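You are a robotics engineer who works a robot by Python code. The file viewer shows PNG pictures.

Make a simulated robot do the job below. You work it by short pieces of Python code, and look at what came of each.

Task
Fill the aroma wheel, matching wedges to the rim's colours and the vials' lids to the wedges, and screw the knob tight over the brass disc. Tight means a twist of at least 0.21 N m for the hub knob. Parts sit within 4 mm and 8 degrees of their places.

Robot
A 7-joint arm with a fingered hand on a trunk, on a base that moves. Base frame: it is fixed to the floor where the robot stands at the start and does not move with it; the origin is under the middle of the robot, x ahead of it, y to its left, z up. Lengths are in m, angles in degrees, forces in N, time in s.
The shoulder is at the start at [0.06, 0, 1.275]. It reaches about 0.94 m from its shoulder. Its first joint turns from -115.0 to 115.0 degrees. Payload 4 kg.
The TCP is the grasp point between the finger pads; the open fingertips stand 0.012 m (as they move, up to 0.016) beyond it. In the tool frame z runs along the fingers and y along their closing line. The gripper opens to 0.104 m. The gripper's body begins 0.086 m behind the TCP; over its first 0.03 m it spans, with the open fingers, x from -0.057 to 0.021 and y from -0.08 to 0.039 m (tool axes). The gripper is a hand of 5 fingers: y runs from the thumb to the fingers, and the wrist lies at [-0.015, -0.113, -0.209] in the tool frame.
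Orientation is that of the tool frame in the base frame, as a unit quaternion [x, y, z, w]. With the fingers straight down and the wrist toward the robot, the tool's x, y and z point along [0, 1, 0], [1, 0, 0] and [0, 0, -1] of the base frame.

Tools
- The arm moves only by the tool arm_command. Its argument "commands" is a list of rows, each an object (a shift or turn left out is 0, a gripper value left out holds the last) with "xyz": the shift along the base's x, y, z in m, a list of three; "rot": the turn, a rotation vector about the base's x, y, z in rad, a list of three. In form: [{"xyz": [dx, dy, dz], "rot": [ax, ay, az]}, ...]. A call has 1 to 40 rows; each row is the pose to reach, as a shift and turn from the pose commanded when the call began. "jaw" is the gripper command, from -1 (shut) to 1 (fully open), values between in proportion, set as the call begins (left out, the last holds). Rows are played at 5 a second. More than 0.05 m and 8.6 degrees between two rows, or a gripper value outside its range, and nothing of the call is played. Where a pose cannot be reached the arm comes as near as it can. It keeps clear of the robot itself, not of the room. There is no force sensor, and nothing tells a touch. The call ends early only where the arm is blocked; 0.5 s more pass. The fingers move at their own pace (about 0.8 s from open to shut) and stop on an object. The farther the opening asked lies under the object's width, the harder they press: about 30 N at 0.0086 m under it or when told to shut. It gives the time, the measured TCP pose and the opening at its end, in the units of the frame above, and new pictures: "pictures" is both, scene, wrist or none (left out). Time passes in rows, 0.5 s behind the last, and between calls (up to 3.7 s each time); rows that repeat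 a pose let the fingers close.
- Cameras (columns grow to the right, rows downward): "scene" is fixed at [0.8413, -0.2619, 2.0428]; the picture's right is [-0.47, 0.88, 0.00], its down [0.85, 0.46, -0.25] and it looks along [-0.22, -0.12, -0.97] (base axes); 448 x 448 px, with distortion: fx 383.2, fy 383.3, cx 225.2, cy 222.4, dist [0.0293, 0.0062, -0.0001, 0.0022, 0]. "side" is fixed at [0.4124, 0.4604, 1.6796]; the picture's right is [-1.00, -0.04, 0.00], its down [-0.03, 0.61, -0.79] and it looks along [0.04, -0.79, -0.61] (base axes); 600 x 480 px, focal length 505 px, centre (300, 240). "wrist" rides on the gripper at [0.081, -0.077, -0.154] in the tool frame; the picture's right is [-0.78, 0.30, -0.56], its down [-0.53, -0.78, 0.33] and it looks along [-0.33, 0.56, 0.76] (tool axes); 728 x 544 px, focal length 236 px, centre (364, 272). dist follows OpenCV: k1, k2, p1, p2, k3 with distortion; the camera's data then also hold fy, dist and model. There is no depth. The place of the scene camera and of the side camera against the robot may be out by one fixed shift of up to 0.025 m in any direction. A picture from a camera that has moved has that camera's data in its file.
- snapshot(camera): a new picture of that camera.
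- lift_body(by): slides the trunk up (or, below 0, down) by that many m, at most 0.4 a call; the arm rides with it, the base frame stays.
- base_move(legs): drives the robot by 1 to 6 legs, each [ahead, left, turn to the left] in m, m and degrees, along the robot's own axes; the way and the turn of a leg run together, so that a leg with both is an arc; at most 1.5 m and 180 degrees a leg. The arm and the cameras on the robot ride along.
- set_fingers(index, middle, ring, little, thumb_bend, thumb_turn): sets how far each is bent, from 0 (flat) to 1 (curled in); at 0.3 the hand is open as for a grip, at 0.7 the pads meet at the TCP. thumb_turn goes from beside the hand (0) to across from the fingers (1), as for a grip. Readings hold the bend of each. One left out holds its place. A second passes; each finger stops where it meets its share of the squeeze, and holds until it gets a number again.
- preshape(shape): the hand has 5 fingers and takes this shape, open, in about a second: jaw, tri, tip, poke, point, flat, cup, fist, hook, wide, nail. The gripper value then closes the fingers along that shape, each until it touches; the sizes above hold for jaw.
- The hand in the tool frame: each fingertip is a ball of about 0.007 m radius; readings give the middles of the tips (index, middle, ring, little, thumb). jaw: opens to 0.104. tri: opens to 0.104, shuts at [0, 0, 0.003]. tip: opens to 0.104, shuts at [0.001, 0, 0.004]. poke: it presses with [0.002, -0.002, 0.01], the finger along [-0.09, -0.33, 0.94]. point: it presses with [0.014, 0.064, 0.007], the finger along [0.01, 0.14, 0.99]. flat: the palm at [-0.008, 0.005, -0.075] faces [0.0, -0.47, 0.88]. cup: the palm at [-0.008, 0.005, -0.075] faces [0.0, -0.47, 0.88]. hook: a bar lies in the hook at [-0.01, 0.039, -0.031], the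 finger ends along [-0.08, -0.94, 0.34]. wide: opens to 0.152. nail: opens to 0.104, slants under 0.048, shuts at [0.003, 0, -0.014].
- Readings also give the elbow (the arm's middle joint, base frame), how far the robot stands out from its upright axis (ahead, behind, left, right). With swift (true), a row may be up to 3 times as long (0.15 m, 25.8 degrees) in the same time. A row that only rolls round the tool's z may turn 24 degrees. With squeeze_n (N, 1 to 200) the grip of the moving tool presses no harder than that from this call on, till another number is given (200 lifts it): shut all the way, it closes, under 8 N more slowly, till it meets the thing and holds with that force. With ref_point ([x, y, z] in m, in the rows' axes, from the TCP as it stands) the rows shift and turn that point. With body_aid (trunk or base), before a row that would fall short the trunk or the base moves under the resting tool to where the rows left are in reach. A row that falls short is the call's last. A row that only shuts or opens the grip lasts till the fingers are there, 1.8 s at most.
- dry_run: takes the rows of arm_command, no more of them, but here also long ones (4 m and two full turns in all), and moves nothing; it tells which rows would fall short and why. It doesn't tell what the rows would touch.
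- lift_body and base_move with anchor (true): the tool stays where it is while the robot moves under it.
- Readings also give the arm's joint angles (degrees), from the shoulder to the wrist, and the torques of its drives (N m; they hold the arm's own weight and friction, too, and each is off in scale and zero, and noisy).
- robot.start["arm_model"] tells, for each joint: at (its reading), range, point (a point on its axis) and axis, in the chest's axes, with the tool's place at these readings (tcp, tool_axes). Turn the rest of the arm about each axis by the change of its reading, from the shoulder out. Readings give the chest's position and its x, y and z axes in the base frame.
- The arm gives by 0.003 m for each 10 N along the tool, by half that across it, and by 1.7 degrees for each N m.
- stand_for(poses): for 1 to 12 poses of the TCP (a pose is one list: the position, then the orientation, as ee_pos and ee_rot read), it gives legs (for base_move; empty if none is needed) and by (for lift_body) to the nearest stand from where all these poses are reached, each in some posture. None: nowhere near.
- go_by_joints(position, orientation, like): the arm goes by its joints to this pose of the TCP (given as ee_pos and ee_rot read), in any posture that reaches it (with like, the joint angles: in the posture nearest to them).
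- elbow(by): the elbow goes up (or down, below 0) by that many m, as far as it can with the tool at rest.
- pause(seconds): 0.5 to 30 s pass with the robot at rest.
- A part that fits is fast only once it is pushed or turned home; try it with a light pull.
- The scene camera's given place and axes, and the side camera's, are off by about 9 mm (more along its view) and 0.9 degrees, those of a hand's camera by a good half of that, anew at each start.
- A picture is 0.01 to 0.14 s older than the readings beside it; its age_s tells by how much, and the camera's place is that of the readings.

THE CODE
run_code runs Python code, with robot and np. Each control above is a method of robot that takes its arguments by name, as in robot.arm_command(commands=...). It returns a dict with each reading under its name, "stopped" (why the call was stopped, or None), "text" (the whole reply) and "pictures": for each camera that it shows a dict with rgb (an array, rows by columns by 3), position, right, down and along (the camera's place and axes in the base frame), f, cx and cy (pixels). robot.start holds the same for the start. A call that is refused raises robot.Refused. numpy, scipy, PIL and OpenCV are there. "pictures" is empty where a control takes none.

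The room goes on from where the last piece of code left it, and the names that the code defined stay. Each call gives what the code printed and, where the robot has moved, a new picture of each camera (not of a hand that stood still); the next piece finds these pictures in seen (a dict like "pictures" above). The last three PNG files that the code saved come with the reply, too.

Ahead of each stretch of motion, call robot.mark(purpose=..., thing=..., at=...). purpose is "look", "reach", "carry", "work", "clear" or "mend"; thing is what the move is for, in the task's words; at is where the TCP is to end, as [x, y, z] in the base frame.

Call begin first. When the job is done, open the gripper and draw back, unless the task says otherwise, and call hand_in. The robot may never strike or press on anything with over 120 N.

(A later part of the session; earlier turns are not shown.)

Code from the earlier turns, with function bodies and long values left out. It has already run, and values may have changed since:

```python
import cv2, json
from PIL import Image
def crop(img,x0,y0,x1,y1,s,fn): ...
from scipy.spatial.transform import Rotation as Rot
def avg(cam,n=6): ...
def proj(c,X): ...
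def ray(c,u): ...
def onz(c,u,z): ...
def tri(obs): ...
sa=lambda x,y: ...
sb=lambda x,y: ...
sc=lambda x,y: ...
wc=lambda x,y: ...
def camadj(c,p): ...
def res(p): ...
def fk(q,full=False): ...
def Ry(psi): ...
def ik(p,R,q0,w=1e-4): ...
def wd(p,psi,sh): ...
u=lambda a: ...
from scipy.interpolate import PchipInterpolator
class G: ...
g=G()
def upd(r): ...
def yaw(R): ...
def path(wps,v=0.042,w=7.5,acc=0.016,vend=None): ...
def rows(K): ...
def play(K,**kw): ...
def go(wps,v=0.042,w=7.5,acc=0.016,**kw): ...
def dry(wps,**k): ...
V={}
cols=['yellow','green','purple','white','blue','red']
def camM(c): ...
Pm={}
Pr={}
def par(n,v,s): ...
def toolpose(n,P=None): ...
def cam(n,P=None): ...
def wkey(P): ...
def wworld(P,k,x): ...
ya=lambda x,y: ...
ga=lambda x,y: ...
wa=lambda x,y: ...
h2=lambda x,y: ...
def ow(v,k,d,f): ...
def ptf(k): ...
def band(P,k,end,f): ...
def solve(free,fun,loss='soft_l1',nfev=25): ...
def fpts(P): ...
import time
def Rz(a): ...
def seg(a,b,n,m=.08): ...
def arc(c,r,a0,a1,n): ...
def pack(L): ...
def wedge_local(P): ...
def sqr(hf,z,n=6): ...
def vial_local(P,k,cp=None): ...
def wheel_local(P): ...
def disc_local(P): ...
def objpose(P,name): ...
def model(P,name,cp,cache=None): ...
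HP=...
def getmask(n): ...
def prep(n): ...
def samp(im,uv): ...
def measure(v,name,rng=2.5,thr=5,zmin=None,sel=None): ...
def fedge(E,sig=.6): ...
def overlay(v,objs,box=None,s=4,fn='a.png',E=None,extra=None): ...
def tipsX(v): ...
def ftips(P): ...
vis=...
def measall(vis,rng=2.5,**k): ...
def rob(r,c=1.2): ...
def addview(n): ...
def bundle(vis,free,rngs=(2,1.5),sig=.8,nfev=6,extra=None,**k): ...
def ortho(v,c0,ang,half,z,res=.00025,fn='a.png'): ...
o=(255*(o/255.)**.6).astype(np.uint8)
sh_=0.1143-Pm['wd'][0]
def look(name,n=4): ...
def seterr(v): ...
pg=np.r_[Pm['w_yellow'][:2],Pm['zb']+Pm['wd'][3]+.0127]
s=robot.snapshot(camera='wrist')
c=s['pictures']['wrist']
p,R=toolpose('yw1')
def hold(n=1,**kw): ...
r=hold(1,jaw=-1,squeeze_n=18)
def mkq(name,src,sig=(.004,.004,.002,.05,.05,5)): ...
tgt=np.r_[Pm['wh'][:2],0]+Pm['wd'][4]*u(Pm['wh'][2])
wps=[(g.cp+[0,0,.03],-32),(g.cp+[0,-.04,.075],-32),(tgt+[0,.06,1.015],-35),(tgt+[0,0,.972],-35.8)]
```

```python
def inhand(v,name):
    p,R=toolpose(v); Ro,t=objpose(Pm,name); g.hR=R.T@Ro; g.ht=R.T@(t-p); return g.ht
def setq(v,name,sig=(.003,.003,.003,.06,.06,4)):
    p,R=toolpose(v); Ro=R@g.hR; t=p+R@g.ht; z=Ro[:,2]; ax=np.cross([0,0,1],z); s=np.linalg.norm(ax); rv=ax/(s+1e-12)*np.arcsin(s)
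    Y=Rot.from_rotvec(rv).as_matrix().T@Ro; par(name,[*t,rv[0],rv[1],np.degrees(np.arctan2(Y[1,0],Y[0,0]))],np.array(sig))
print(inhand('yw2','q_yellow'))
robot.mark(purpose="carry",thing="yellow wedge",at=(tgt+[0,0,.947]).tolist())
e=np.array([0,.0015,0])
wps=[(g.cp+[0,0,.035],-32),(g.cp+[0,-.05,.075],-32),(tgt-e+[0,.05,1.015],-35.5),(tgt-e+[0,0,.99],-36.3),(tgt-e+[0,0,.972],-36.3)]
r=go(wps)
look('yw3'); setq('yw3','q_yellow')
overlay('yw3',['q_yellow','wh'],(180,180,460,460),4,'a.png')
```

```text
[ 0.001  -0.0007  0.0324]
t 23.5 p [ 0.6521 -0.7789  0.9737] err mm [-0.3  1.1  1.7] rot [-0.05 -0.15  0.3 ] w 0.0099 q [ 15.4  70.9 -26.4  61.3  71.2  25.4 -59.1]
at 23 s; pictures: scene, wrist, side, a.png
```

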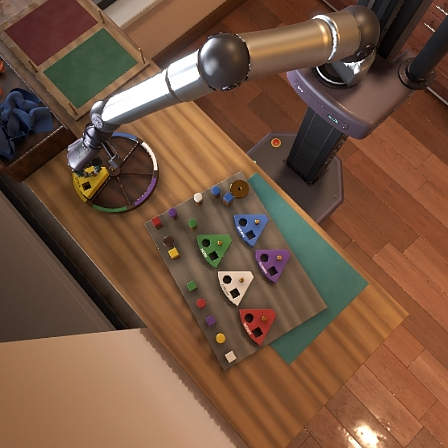

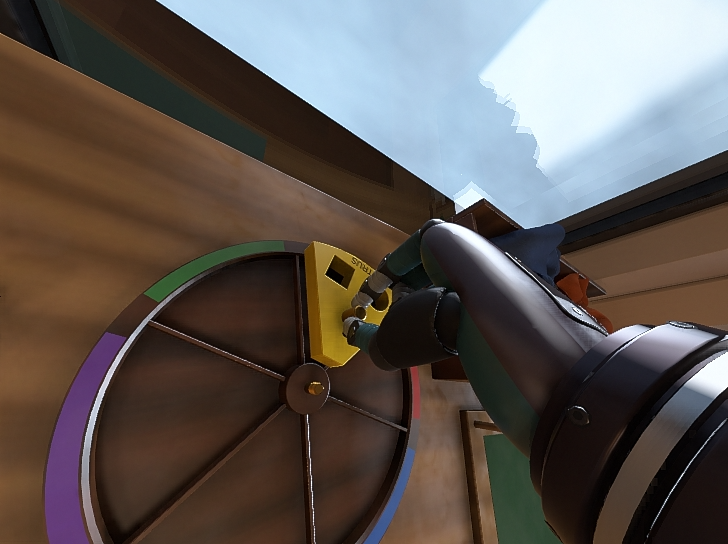

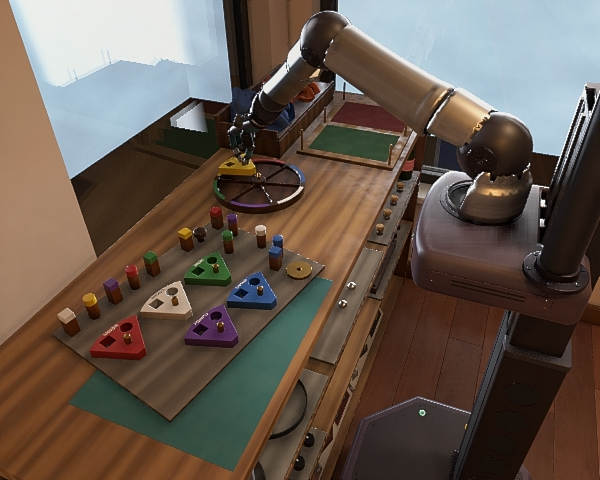

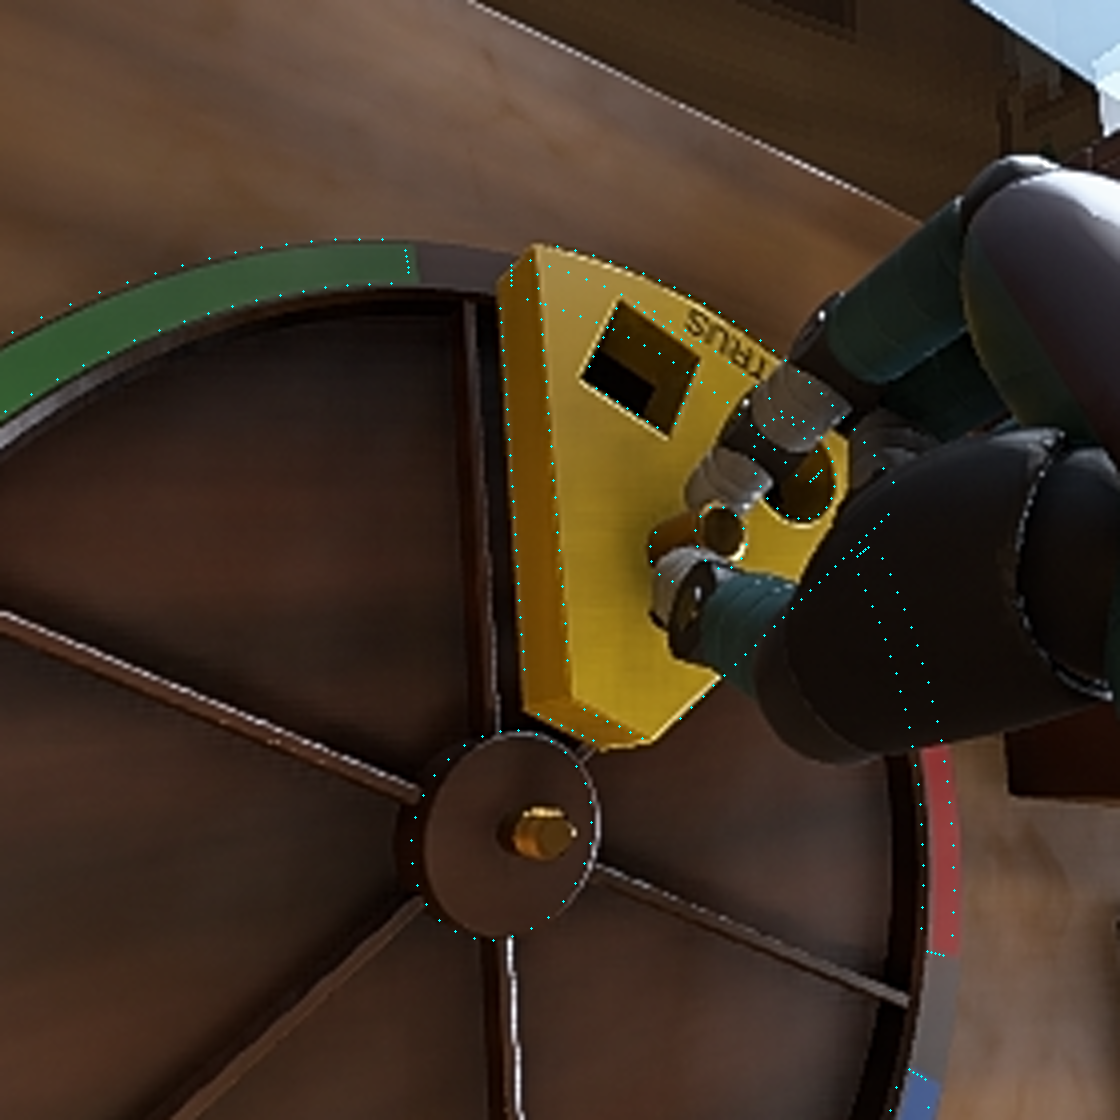

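```python
def prisms(name):
    k=name.split('_')[1] if '_' in name else name; R,t=objpose(Pm,name); ngon=lambda r,n=12:[(np.cos(a),np.sin(a),r) for a in np.arange(n)*2*np.pi/n]
    if k in cols:
        Ro,gp,xi,h,xp,rp,hp=Pm['wd'][:7]
        pl=[(np.cos(a),np.sin(a),Ro-xp*np.cos(a)) for a in np.radians([-25,-15,-5,5,15,25])]+[(-1,0,xp-xi),(-.5,.866,.5*xp-gp),(-.5,-.866,.5*xp-gp)]
        return [(R,t,pl,0,h,name),(R,t,ngon(rp),h,h+hp,name+'peg')]
    if k=='wh': return [(R,t,ngon(Pm['hub'][0]),Pm['zf'][0],Pm['hub'][1],name),(R,t,ngon(.004),Pm['hub'][1],.952,'stud')]
    if k=='disc': return [(R,t,ngon(Pm['dd'][0],16),0,Pm['dd'][1],name)]
    if k=='knob': return [(R,t,ngon(.015),.012,.03,name),(R,t,ngon(.008),0,.012,name)]
    if k[-1]=='R': return [(R,t,ngon(Pm['vr'][0]),0,Pm['vh'][0],name)]
    return [(R,t,ngon(Pm['vs'][0],4),0,Pm['vh'][0],name)]
def occluded(X,cp,name,others,mg=.0008):
    oc=np.zeros(len(X),bool)
    for o in others:
        for R,t,pl,z0,z1,nm in prisms(o):
            if nm==name: continue
            A=np.array([(a,b,0) for a,b,_ in pl]+[(0,0,1),(0,0,-1)]); d=np.array([p[2] for p in pl]+[z1,-z0])+mg
            dv=cp-X; L=np.linalg.norm(dv,axis=1); dv=dv/L[:,None]
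            num=d-((X-t)@R)@A.T; den=(dv@R)@A.T; tt_=num/np.where(np.abs(den)<1e-9,1e-9,den)
            lo=np.where(den<0,tt_,-1).max(1); hi=np.where(den>0,tt_,9).min(1)
            oc|=(np.maximum(lo,.0035)<hi)
    return oc
HP2=np.array([(728,544),(728,318),(640,320),(608,330),(520,252),(470,220),(432,215),(400,236),(376,256),(370,272),(378,302),(378,322),(368,345),(366,372),(385,392),(410,385),(456,362),(490,420),(528,458),(530,510),(542,544)],np.int32)
def getmask(n):
    c=V[n]
    if 'mask' not in c:
        m=np.ones(c['rgb'].shape[:2],np.uint8)
        if not c.get('kind'):
            if 'tips' not in c or c['tips'][0][1]>.04: cv2.fillPoly(m,[HP],0); cv2.circle(m,(330,400),25,0,-1); cv2.line(m,(330,400),(400,350),0,50); cv2.line(m,(372,255),(430,240),0,30)
            else:
                cv2.fillPoly(m,[HP2],0); p,R=toolpose(n); uv=proj(cam(n),p+c['tips'][[0,4]]@R.T).round().astype(int)
                cv2.line(m,tuple(map(int,uv[0])),(392,265),0,25); cv2.line(m,tuple(map(int,uv[1])),(385,350),0,28); cv2.line(m,tuple(map(int,uv[1]+[0,5])),(385,355),0,30)
        c['mask']=m
    return c['mask']
for c in V.values(): c.pop('mask',None)
def measall(vis,rng=2.5,**k):
    E=[]
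    for v in vis:
        cp=cam(v)['position']; oth=V[v].get('occ',[])+list(vis[v])
        for o in vis[v]:
            e=measure(v,o,rng,sel=lambda X,F:~occluded(X,cp,o,oth),**k)
            if e: E.append(e)
    return E
vis['yw1']=['w_yellow','w_red','w_purple','p_whsq','p_yelR','p_pursq','p_redR','p_grnsq']
vis['yw3']=['q_yellow','wh']
bundle({'yw3':vis['yw3']},['v_yw3','q_yellow'],(4,3,2)); print(Pm['v_yw3'],Pm['q_yellow'])
glob=lambda:[n for n in Pm if n in('he','S','D','zb','wd','vh','wh','wb','vr','vs','hub','dd') or (n[:2]=='v_' and n[2:] in vis) or (n[:2] in('w_','p_','W_','P_','q_') and any(n in l for l in vis.values()))]
t0=time.time(); sd=bundle(vis,glob(),(2,1.5),sig=1.0,nfev=5); print(time.time()-t0)
for n in glob():
    if n[:2] not in('p_','w_'): print(n,Pm[n],sd[n])
seterr('yw3')
overlay('yw3',['q_yellow','wh'],(180,180,460,460),4,'a.png',E=g.E,extra=tipsX('yw3'))
```

```text
n 278 med 0.173
[ 0.0006  0.002  -0.0002  0.0013 -0.0014 -0.0003] [  0.6521  -0.7757   0.9417   0.0613   0.0135 -36.8928]
n 9045 med 0.162
69.28700160980225
he [-0.0043  0.0018  0.0015 -0.0028 -0.0071  0.0097] [0.0007 0.0006 0.0013 0.0009 0.0009 0.0009]
S [-0.0014  0.0116 -0.016   0.0064 -0.0019 -0.0111] [0.0043 0.0026 0.002  0.0021 0.0039 0.0009]
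D [ 0.0094  0.0058 -0.011   0.0044 -0.0127  0.006 ] [0.0014 0.0012 0.0019 0.001  0.0012 0.0009]
v_start [ 0.0002  0.0003  0.0002  0.0008 -0.0008  0.0007] [0.0005 0.0005 0.0005 0.0011 0.001  0.0009]
v_base [-0.0002 -0.      0.      0.0007  0.0006  0.0004] [0.0004 0.0005 0.0005 0.001  0.001  0.001 ]
v_wheel1 [-0.0004 -0.0009 -0.0004 -0.0017  0.0012 -0.0013] [0.0003 0.0003 0.0004 0.0013 0.0014 0.0012]
v_board1 [ 0.0003 -0.0006  0.0005 -0.0008  0.0006  0.0006] [0.0003 0.0003 0.0003 0.0013 0.0013 0.001 ]
v_yw0 [-0.0003  0.0001 -0.0005  0.0009  0.0001 -0.0008] [0.0004 0.0003 0.0003 0.0013 0.0011 0.001 ]
zb [0.9111] [0.0013]
wd [0.1143 0.0019 0.0201 0.0194 0.0556 0.0061 0.0166 0.0895 0.022  0.0122 0.0115] [0.     0.0001 0.0002 0.0001 0.0002 0.0001 0.0002 0.0001 0.0001 0.0001 0.0001]
vh [0.0529] [0.0002]
wh [  0.6072  -0.7466 -36.2052   0.9262] [0.0005 0.0008 0.0786 0.0013]
wb [ 0.1182  0.1293 24.0623] [0.0002 0.0002 0.0485]
vr [0.0118 0.0113 0.0138] [0.0001 0.0001 0.0002]
vs [0.0108 0.0107 0.0135] [0.0001 0.0001 0.0002]
hub [0.018  0.9338 0.003  0.95  ] [0.0001 0.0013 0.003  0.02  ]
dd [0.0287 0.0073 0.0049] [0.0001 0.0002 0.0003]
v_yw1 [-0.     -0.0001  0.0005 -0.0007  0.0003 -0.0002] [0.0003 0.0003 0.0003 0.0012 0.0011 0.0011]
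q_yellow [  0.6519  -0.7767   0.9415   0.0591   0.0177 -37.0682] [0.0006 0.0009 0.0015 0.0111 0.017  0.5608]
v_yw3 [ 0.0004  0.0011 -0.0003  0.0009 -0.0012 -0.0004] [0.0003 0.0003 0.0003 0.0015 0.0015 0.0013]
tool [ 0.6522 -0.7792  0.9734] err mm [-0.2  0.8  1.4] [-0.08 -0.18  0.15]
at 23 s; pictures: a.png
```

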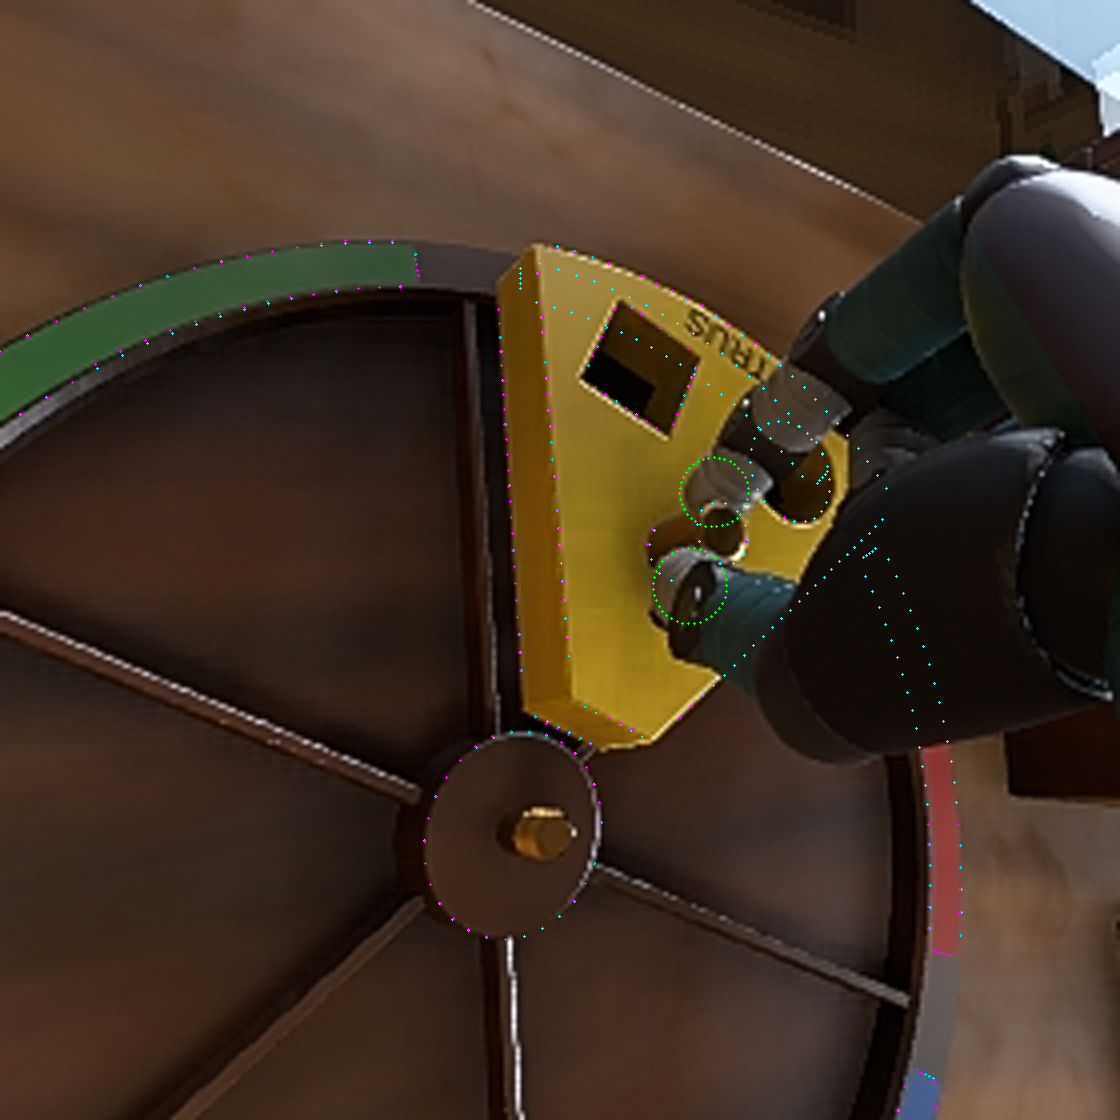

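```python
def fixedviews(name):
    for k,cn in(('S','scene'),('D','side')):
        c=avg(cn,3); c['kind']=k; V[k+name]=c
def unmask(v):
    m=getmask(v); cv2.fillPoly(m,[np.array([(367,310),(374,303),(381,296),(391,290),(391,302),(380,322),(368,320)],np.int32)],1)
unmask('yw3'); fixedviews('yw3')
Pr['q_yellow'][1][3:5]=.15
sd=bundle({'yw3':['q_yellow'],'Dyw3':['q_yellow'],'Syw3':['q_yellow']},['q_yellow'],(2,1.5,1.5)); print(Pm['q_yellow'],sd)
sd=bundle({'yw3':['q_yellow']},['q_yellow'],(2,1.5,1.5)); print(Pm['q_yellow'],sd)
overlay('yw3',['q_yellow'],(290,230,410,380),7,'a.png',E=g.E)
overlay('Dyw3',['q_yellow','wh'],(200,120,320,220),9,'b.png')
overlay('Syw3',['q_yellow','wh'],(60,120,170,220),9,'c.png')
```

```text
n 449 med 0.222
[  0.6518  -0.7772   0.9412   0.038    0.0227 -37.2425] {'q_yellow': array([0.0002, 0.0003, 0.0004, 0.0062, 0.0077, 0.2999])}
n 120 med 0.163
[  0.6515  -0.7764   0.9425   0.0524   0.034  -37.5203] {'q_yellow': array([0.0002, 0.0004, 0.0007, 0.0074, 0.0107, 0.3535])}
at 23 s; pictures: a.png, b.png, c.png
```

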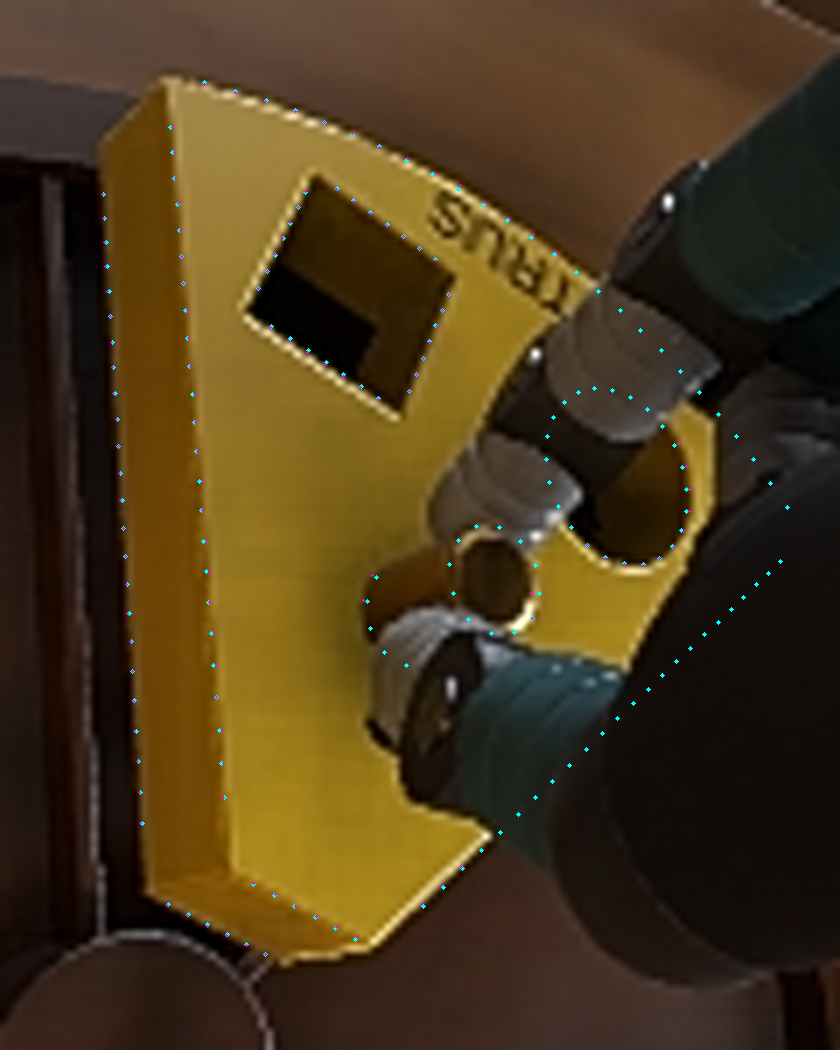

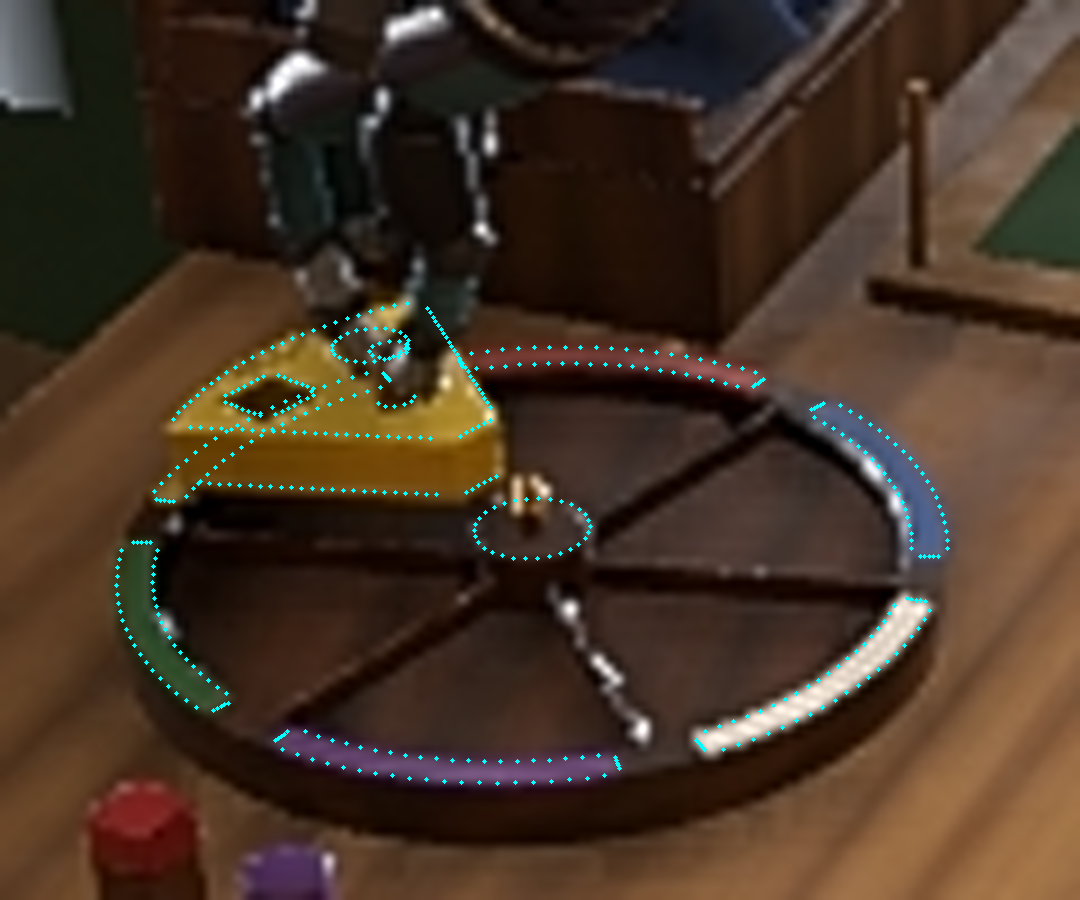

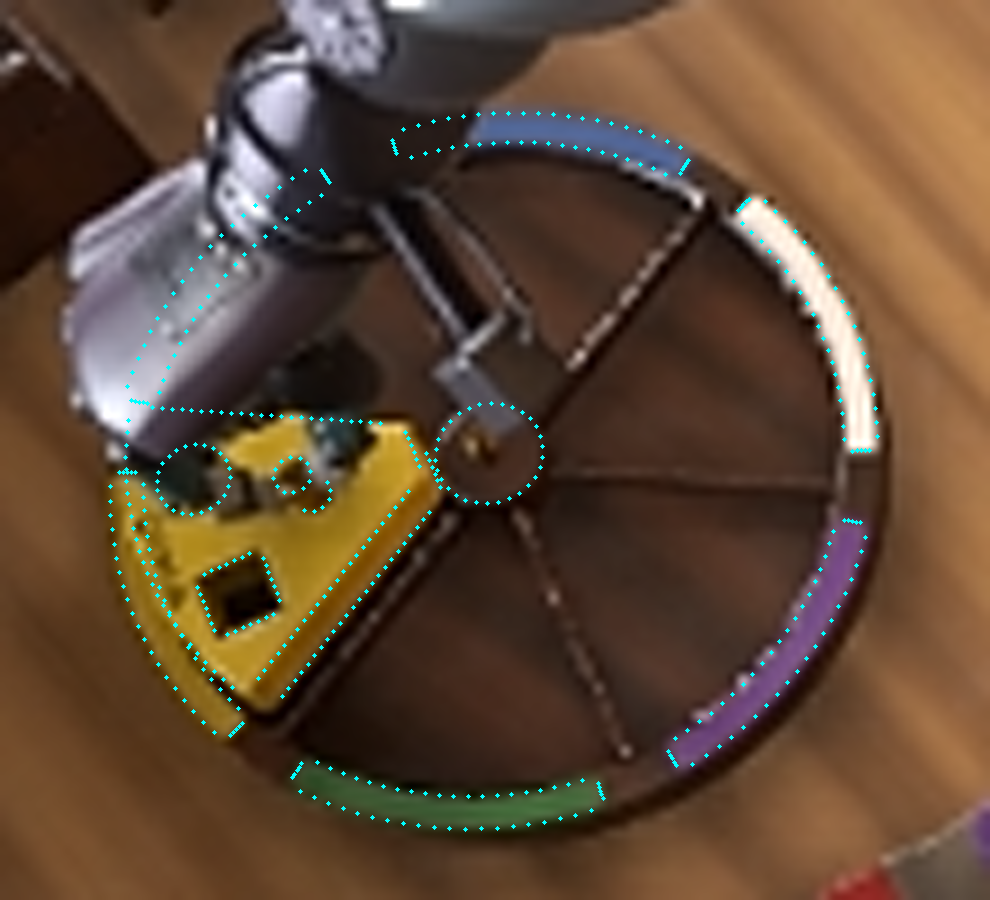

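```python
def RK(k): return Rot.from_rotvec(np.radians([k[4],k[5],0])).as_matrix()@Ry(k[3])
def KR(p,R,near):
    z=-R[:,2]; ax=np.cross([0,0,1],z); s=np.linalg.norm(ax); rv=ax/(s+1e-12)*np.arcsin(s)
    a=yaw(Rot.from_rotvec(rv).as_matrix().T@R); a=near+(a-near+180)%360-180
    return np.r_[p,a,np.degrees(rv[:2])]
def K6(p,psi,tx=0,ty=0): return np.r_[p,psi,tx,ty].astype(float)
g.k=K6(g.cp,g.cpsi)
def path(wps,v=0.044,w=8.0,acc=0.018):
    K=np.array([g.k]+list(wps))
    met=lambda d:np.maximum(np.linalg.norm(d[:,:3],axis=1),np.linalg.norm(d[:,3:],axis=1)*v/w)
    s=np.r_[0,np.cumsum(np.maximum(met(np.diff(K,axis=0)),1e-6))]
    F=PchipInterpolator(s,K)(np.linspace(0,s[-1],1500))
    L=np.r_[0,np.cumsum(met(np.diff(F,axis=0))+1e-12)]; tot=L[-1]
    vv=np.minimum(v,np.minimum(np.sqrt(2*acc*(L+1e-5)+(acc/3)**2),np.sqrt(2*acc*.6*(tot-L+1e-5)+(acc/4)**2)))
    T=np.r_[0,np.cumsum(np.diff(L)/((vv[1:]+vv[:-1])/2))]; n=max(1,int(np.ceil(T[-1])))
    ts=np.linspace(0,T[-1],n+1)[1:]
    return np.stack([np.interp(ts,T,F[:,i]) for i in range(6)],1)
def rows(K): return [{'xyz':[float(x) for x in k[:3]-g.cp],'rot':[float(x) for x in Rot.from_matrix(RK(k)@g.cR.T).as_rotvec()]} for k in K]
def setk(k): g.k=np.array(k,float); g.cp=g.k[:3].copy(); g.cpsi=g.k[3]; g.cR=RK(g.k)
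def play(K,**kw):
    K=np.atleast_2d(K)
    while len(K):
        k=K[:40];K=K[40:]
        r=robot.arm_command(commands=rows(k),**kw); upd(r); setk(k[-1]); kw.pop('jaw',None)
        if r['stopped']: print('STOPPED',r['stopped'],r['text']); raise RuntimeError('stopped')
    e=Rot.from_matrix(g.R@g.cR.T).as_rotvec()
    print('t',r['time'],'p',g.p,'err mm',((g.p-g.cp)*1e3).round(1),'rot',np.degrees(e).round(2),'w',r['gripper_width'],'q',g.q)
    if np.linalg.norm(g.p-g.cp)>.008: print(r['text']); raise RuntimeError('off')
    return r
def go(wps,v=0.044,w=8.0,acc=0.018,pre=0,**kw): return play(np.vstack([g.k]*pre+[path(wps,v,w,acc)]),**kw)
def hold(n=1,**kw): return play([g.k]*n,**kw)
def dry(wps,**k):
    r=robot.dry_run(commands=rows(path(wps,**k))[:40]); print(r['text'].split('fingertips at')[0]); return 'every row is in reach' in r['text']
def aim(v,name,Rt,tt_):
    p,R=toolpose(v); Ro,t=objpose(Pm,name); D=Rt@Ro.T
    return KR(tt_+D@(p-t)-(p-g.cp),D@g.cR,g.cpsi)
def baypose(k):
    a=Pm['wh'][2]+60*cols.index(k); return Rz(a),np.r_[Pm['wh'][:2],Pm['zf']]+Pm['wd'][4]*u(a)
Z=lambda z:np.array([0,0,z,0,0,0.])
def rep(k):
    Rt,tt_=baypose(k); q=Pm['q_'+k]; a=np.degrees(np.arctan2(Rt[1,0],Rt[0,0]))
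    print('off (radial,lateral,z) mm',(Rt.T@(q[:3]-tt_)*1e3).round(1),'tilt',np.degrees(Rt.T@np.r_[q[3:5],0])[:2].round(1),'yaw',round((q[5]-a+180)%360-180,2))
Pm['q_yellow'][:]=[0.6517,-0.777,0.9414,.042,.025,-37.3]; inhand('yw3','q_yellow'); rep('yellow')
k=aim('yw3','q_yellow',*baypose('yellow')); print(k)
r=go([k+Z(.0135)],acc=.008)
look('yw4'); setq('yw4','q_yellow'); unmask('yw4'); fixedviews('yw4')
bundle({'yw4':['q_yellow','wh'],'Dyw4':['q_yellow'],'Syw4':['q_yellow']},['q_yellow','v_yw4'],(3,2,1.5)); seterr('yw4'); rep('yellow')
overlay('yw4',['q_yellow','wh'],(240,200,440,440),5,'a.png')
```

```text
off (radial,lateral,z) mm [-1.8  1.7 26.6] tilt [1.1 2.6] yaw -1.09
[  0.652   -0.7811   0.9455 -35.2052  -2.3786  -1.4781]
t 24.6 p [ 0.6536 -0.7803  0.9607] err mm [1.6 0.8 1.7] rot [ 0.3   0.27 -0.13] w 0.0099 q [ 16.9  71.2 -22.8  62.8  76.6  21.4 -68.3]
n 606 med 0.18
tool [ 0.6519 -0.7797  0.9605] err mm [-0.2  1.5  1.5] [ 0.22  0.29 -0.02]
off (radial,lateral,z) mm [-0.4  0.4 13.5] tilt [-0.1  0.3] yaw -0.04
at 25 s; pictures: scene, wrist, side, a.png
```

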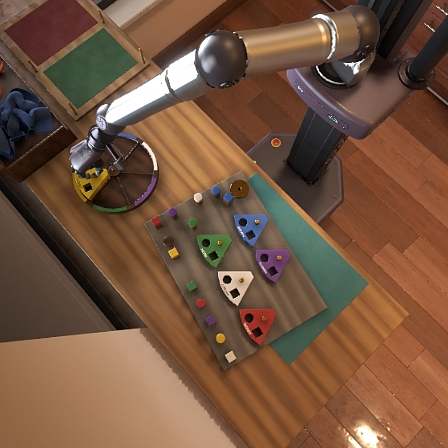

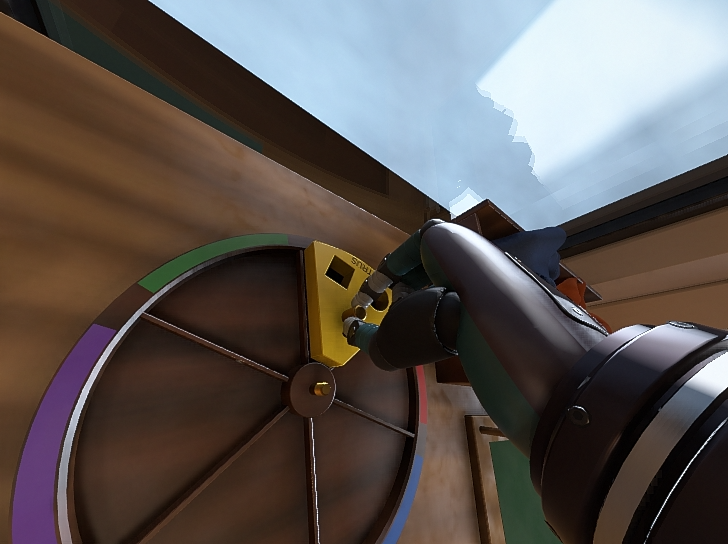

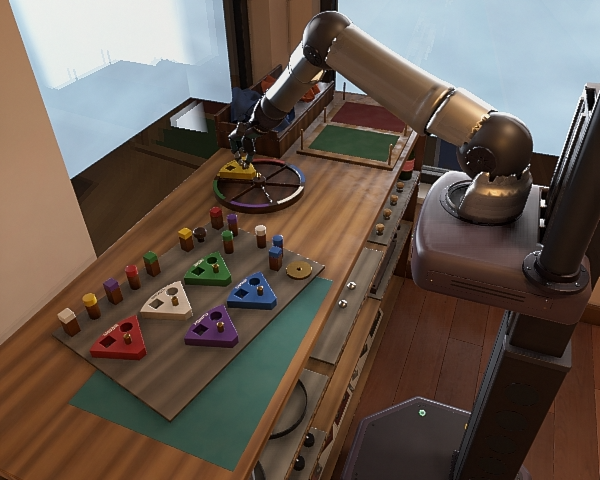

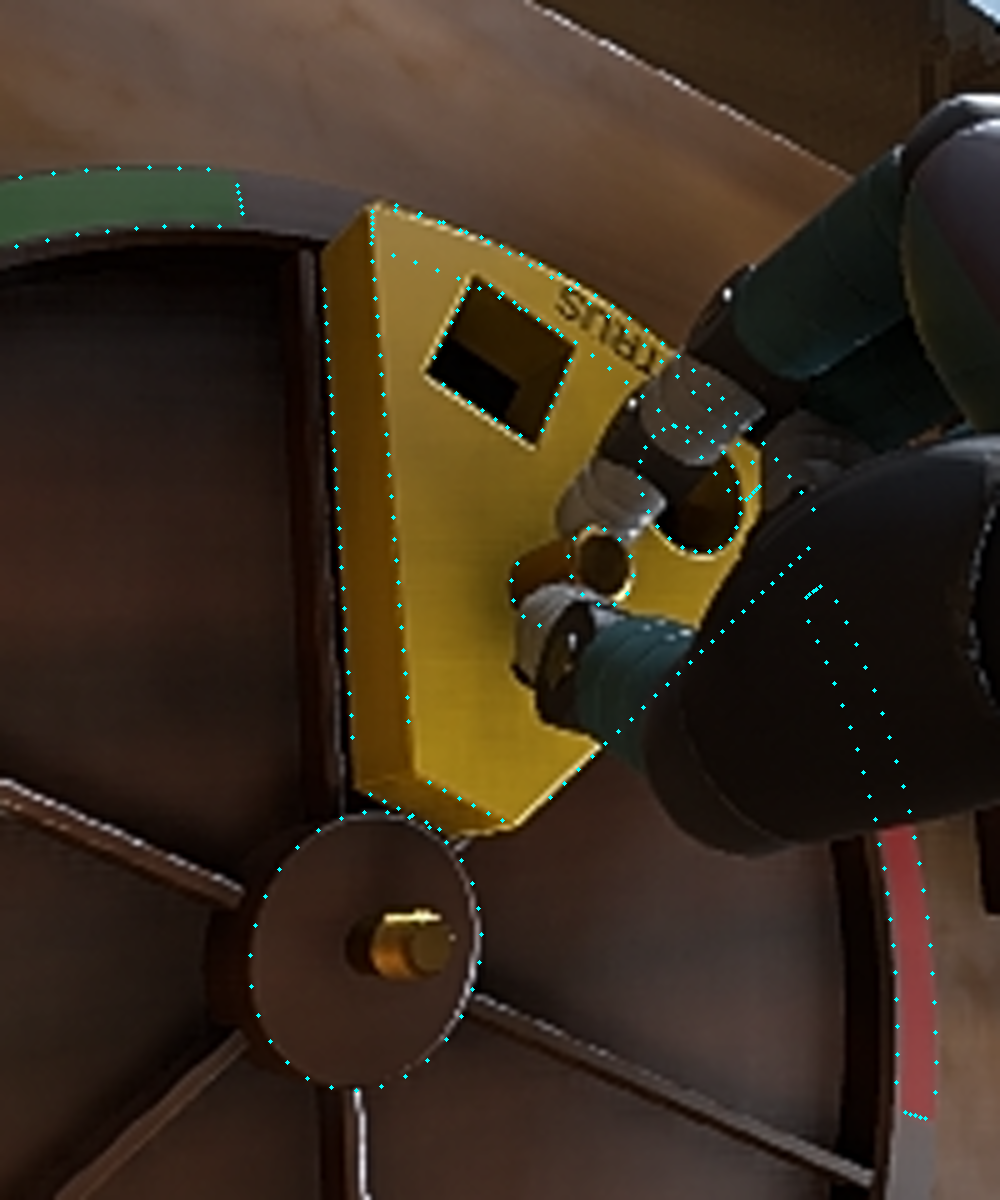

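```python
inhand('yw4','q_yellow'); k=aim('yw4','q_yellow',*baypose('yellow'))
r=go([k+Z(-.0005)],acc=.006)
look('yw5'); setq('yw5','q_yellow'); unmask('yw5'); fixedviews('yw5')
bundle({'yw5':['q_yellow','wh'],'Dyw5':['q_yellow'],'Syw5':['q_yellow']},['q_yellow','v_yw5'],(3,2,1.5),zmin=.926); seterr('yw5'); rep('yellow'); print(g.ht,inhand('yw5','q_yellow'),r['joint torques'],g.log[-2]['joint torques'])
overlay('yw5',['q_yellow','wh'],(240,200,440,440),5,'a.png')
```

```text
t 25.6 p [ 0.6535 -0.7807  0.9539] err mm [1.6 0.9 8.9] rot [ 0.03 -0.28 -0.16] w 0.0102 q [ 18.1  72.  -20.5  62.3  78.3  19.8 -71.3]
time: 25.6
ee_pos: [0.6535, -0.7807, 0.9539]
ee_rot: [0.888, 0.459, 0.006, 0.027]
gripper_width: 0.0102
shape: tip
bend: [0.67, 1.0, 1.0, 1.0, 0.67, 1.0]
fingertips: [[0.0012, 0.011, 0.004], [-0.0085, -0.0026, -0.0592], [-0.0253, -0.0049, -0.0658], [-0.0373, -0.0058, -0.0698], [0.0003, -0.0099, 0.0022]]
joint angles: [18.1, 72.0, -20.5, 62.3, 78.3, 19.8, -71.3]
joint torques: [-2.16, -15.14, -0.54, -3.17, -0.09, 0.45, -0.26]
elbow: [0.4151, -0.4835, 1.3793]
joints allow a turn about the tool's z of: [20.0, -60.0]
trunk travel left (down, up): [-0.855, 0.135]
robot x, y, heading: [0.0886, -0.262, -19.0]
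stands out: [0.738, 0.276, 0.276, 0.37]
chest position: [0.092, -0.2649, 1.2752]
chest axes: [[0.9463, -0.3234, -0.0007], [0.3234, 0.9463, -0.0001], [0.0007, -0.0001, 1.0]]
Traceback (most recent call last):
  File "code22", line 3, in <module>
    r=go([k+Z(-.0005)],acc=.006)
  File "code21", line 31, in go
    def go(wps,v=0.044,w=8.0,acc=0.018,pre=0,**kw): return play(np.vstack([g.k]*pre+[path(wps,v,w,acc)]),**kw)
                                                           ~~~~^^^^^^^^^^^^^^^^^^^^^^^^^^^^^^^^^^^^^^^^^^^^^^^
  File "code21", line 29, in play
    if np.linalg.norm(g.p-g.cp)>.008: print(r['text']); raise RuntimeError('off')
                                                        ^^^^^^^^^^^^^^^^^^^^^^^^^
RuntimeError: off
at 26 s; pictures: scene, wrist, side
```

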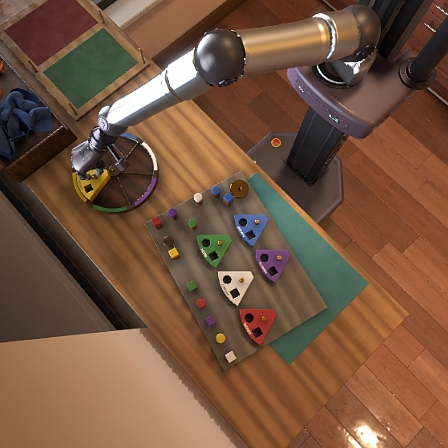

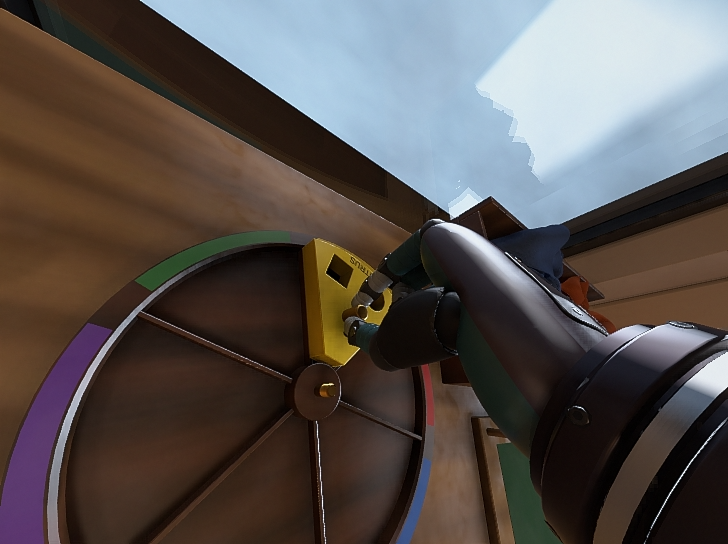

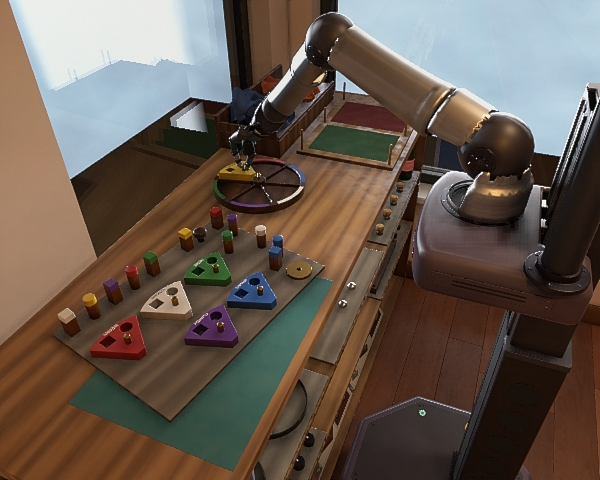

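```python
look('yw5'); setq('yw5','q_yellow'); unmask('yw5'); fixedviews('yw5')
bundle({'yw5':['q_yellow','wh'],'Dyw5':['q_yellow'],'Syw5':['q_yellow']},['q_yellow','v_yw5'],(4,3,2,1.5),zmin=.926); seterr('yw5'); rep('yellow'); print(g.ht,inhand('yw5','q_yellow'),g.r['joint torques'],g.log[-2]['joint torques'])
print(Pm['v_yw5'])
overlay('yw5',['q_yellow','wh'],(240,200,440,440),5,'a.png')
im=V['yw5']['rgb']; crop((255*(im/255.)**.6).astype(np.uint8),270,220,400,420,6,'b.png')
overlay('Dyw5',['q_yellow'],(200,130,300,215),11,'c.png')
```

```text
n 535 med 0.164
tool [ 0.6524 -0.78    0.953 ] err mm [0.4 1.6 8. ] [ 0.05 -0.24 -0.13]
off (radial,lateral,z) mm [-0.6  3.1  7.2] tilt [5.7 2.6] yaw 0.61
[ 0.0013 -0.0016  0.0322] [ 0.0038 -0.0027  0.0308] [-2.16, -15.14, -0.54, -3.17, -0.09, 0.45, -0.26] [-1.62, -24.39, -2.68, -7.56, 0.37, -0.06, -0.17]
[ 0.0007 -0.0002  0.0006 -0.0007 -0.0009  0.    ]
at 26 s; pictures: a.png, b.png, c.png
```

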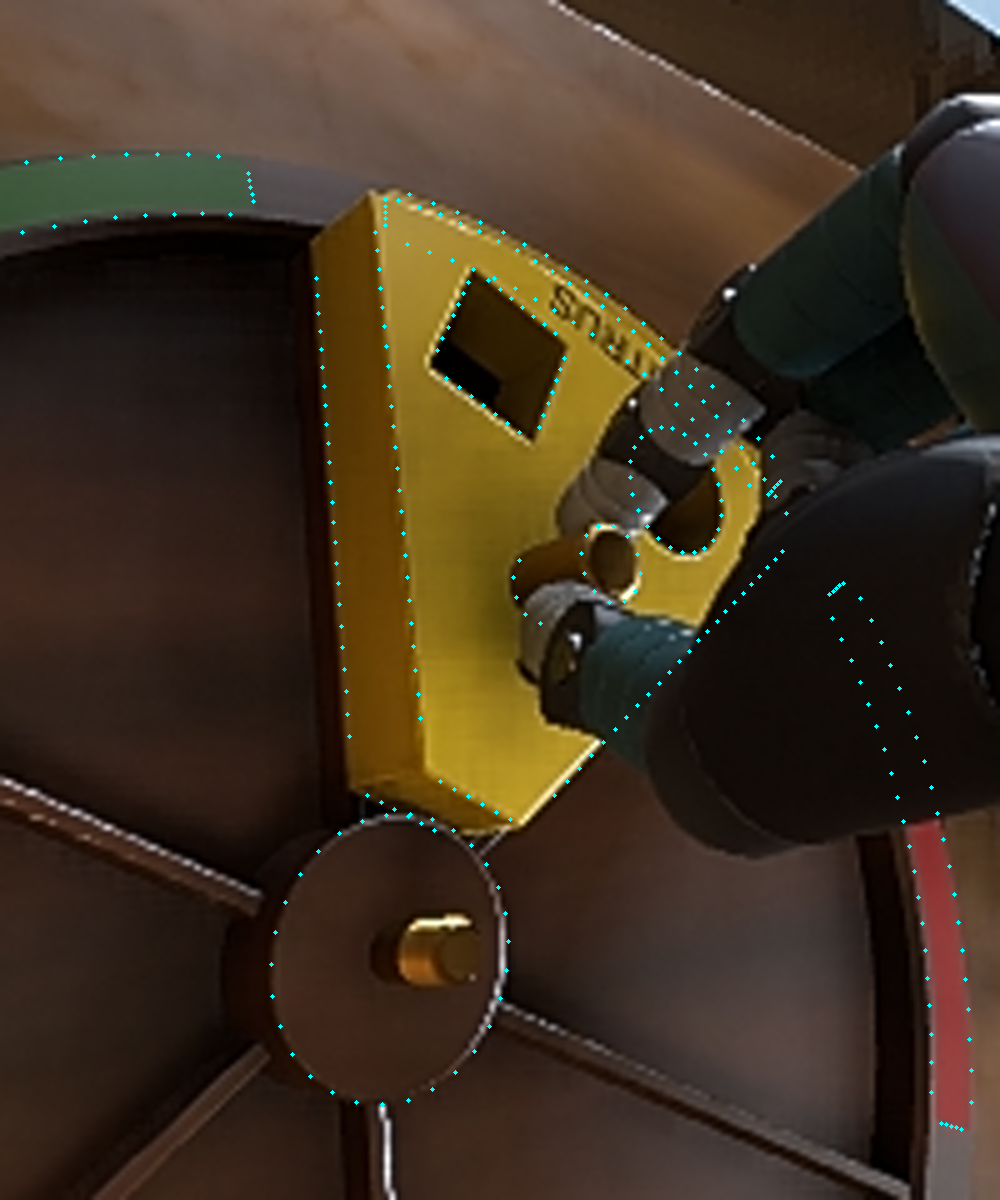

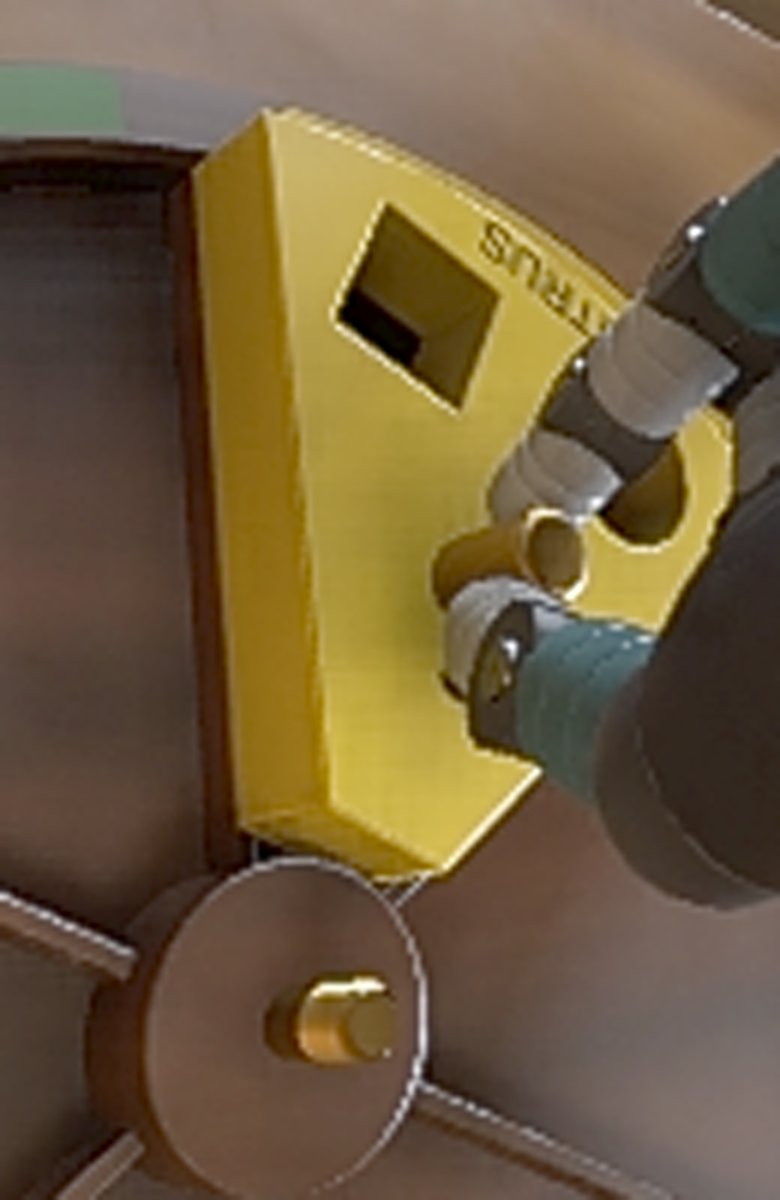

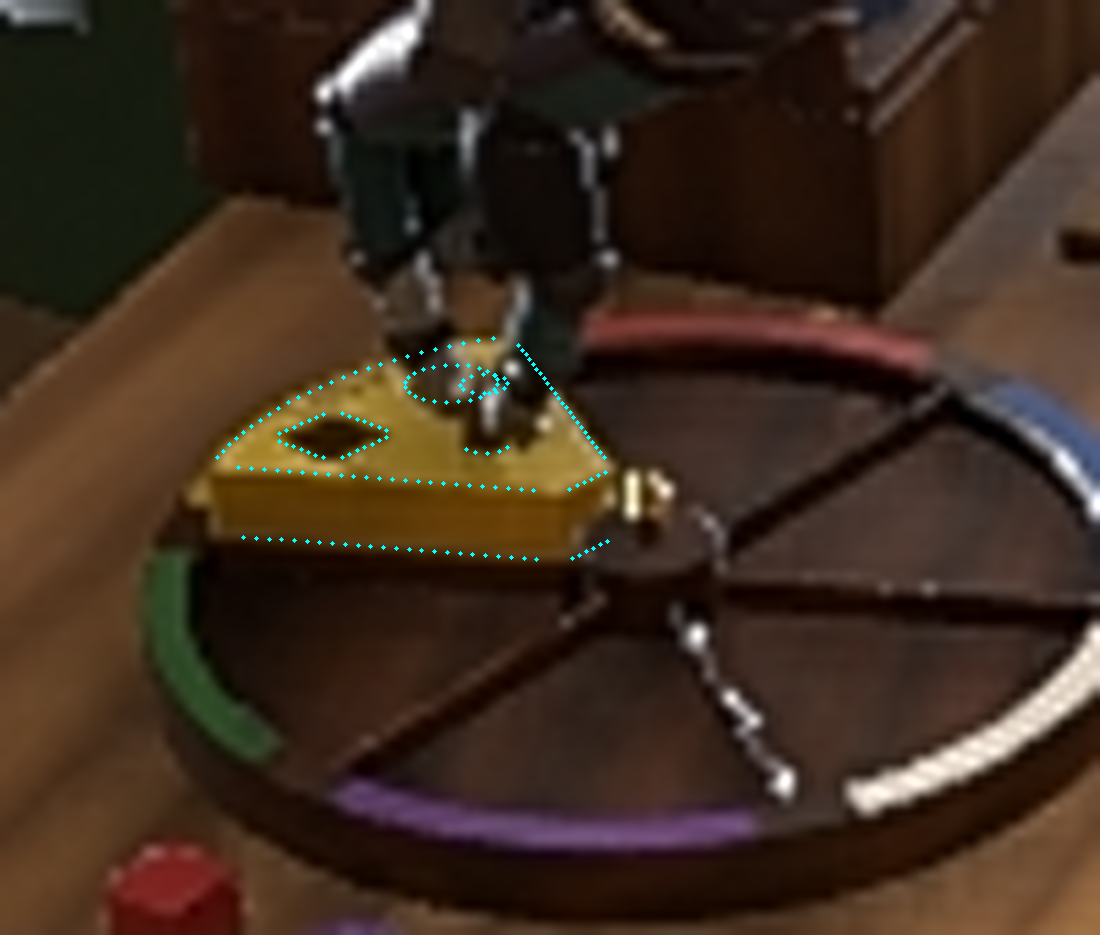

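```python
import matplotlib; matplotlib.use('Agg'); import matplotlib.pyplot as plt
fig,ax=plt.subplots(6,2,figsize=(16,14))
for j,v in enumerate(['yw3','yw4']):
  c=cam(v)
  for i in range(6):
    a=Pm['wh'][2]+30+60*i; ss=np.arange(-.012,.012,.0001); C=np.r_[Pm['wh'][:2],Pm['wh'][3]-.001]
    lat=(c['position']-C)@u(a+90)/(c['position'][2]-C[2])
    for r0 in (.03,.07):
        X=C+np.linspace(r0,r0+.03,30)[:,None,None]*u(a)+ss[None,:,None]*u(a+90)
        pr=samp(V[v]['rgb'].astype(float),proj(c,X.reshape(-1,3)).reshape(30,-1,2)).mean((0,2)); ax[i,j].plot(ss*1e3,pr)
    ax[i,j].set_title(f'{v} div {a:.0f} camslope {lat:.2f}'); ax[i,j].set_xticks(range(-12,13)); ax[i,j].grid()
plt.tight_layout(); plt.savefig('a.png',dpi=85)
o=ortho('yw4',Pm['wh'],Pm['wh'][2]+30,.14,Pm['wh'][3]-.001,.0002,None); o=(255*(o/255.)**.55).astype(np.uint8); Image.fromarray(o).save('b.png')
```

```text
Traceback (most recent call last):
  File "code24", line 2, in <module>
    import matplotlib; matplotlib.use('Agg'); import matplotlib.pyplot as plt
    ^^^^^^^^^^^^^^^^^
ModuleNotFoundError: No module named 'matplotlib'
at 26 s; pictures: none, as the robot has not moved
```

```python
st=[]
for i in range(6):
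  row=[]
  for j,v in enumerate(['wheel1','yw3','yw4']):
    c=cam(v); a=Pm['wh'][2]+30+60*i; ss=np.arange(-.010,.010,.00004); C=np.r_[Pm['wh'][:2],Pm['wh'][3]-.001]
    lat=(c['position']-C)@u(a+90)/(c['position'][2]-C[2]); im=[]
    for r0 in (.025,.05,.08):
        X=C+np.linspace(r0,r0+.025,30)[:,None,None]*u(a)+ss[None,:,None]*u(a+90)
        pr=samp(V[v]['rgb'].astype(float),proj(c,X.reshape(-1,3)).reshape(30,-1,2)).mean(0); im.append(np.repeat(pr[None],60,0))
    im=np.ascontiguousarray((255*(np.vstack(im+[np.zeros((20,len(ss),3))])/255)**.5).astype(np.uint8))
    for m in range(-9,10): cv2.line(im,(250+25*m,175),(250+25*m,200 if m else 150),(0,255,0),1)
    cv2.putText(im,f'{v} {a:.0f} {lat:.2f}',(5,15),0,.5,(255,255,255)); row.append(im)
  st.append(np.hstack(row))
Image.fromarray(np.vstack(st)).save('a.png')
o=ortho('yw4',Pm['wh'],Pm['wh'][2]+30,.14,Pm['wh'][3]-.001,.0002,None); o=(255*(o/255.)**.55).astype(np.uint8); Image.fromarray(o).save('b.png')
```

```text
at 26 s; pictures: a.png, b.png
```

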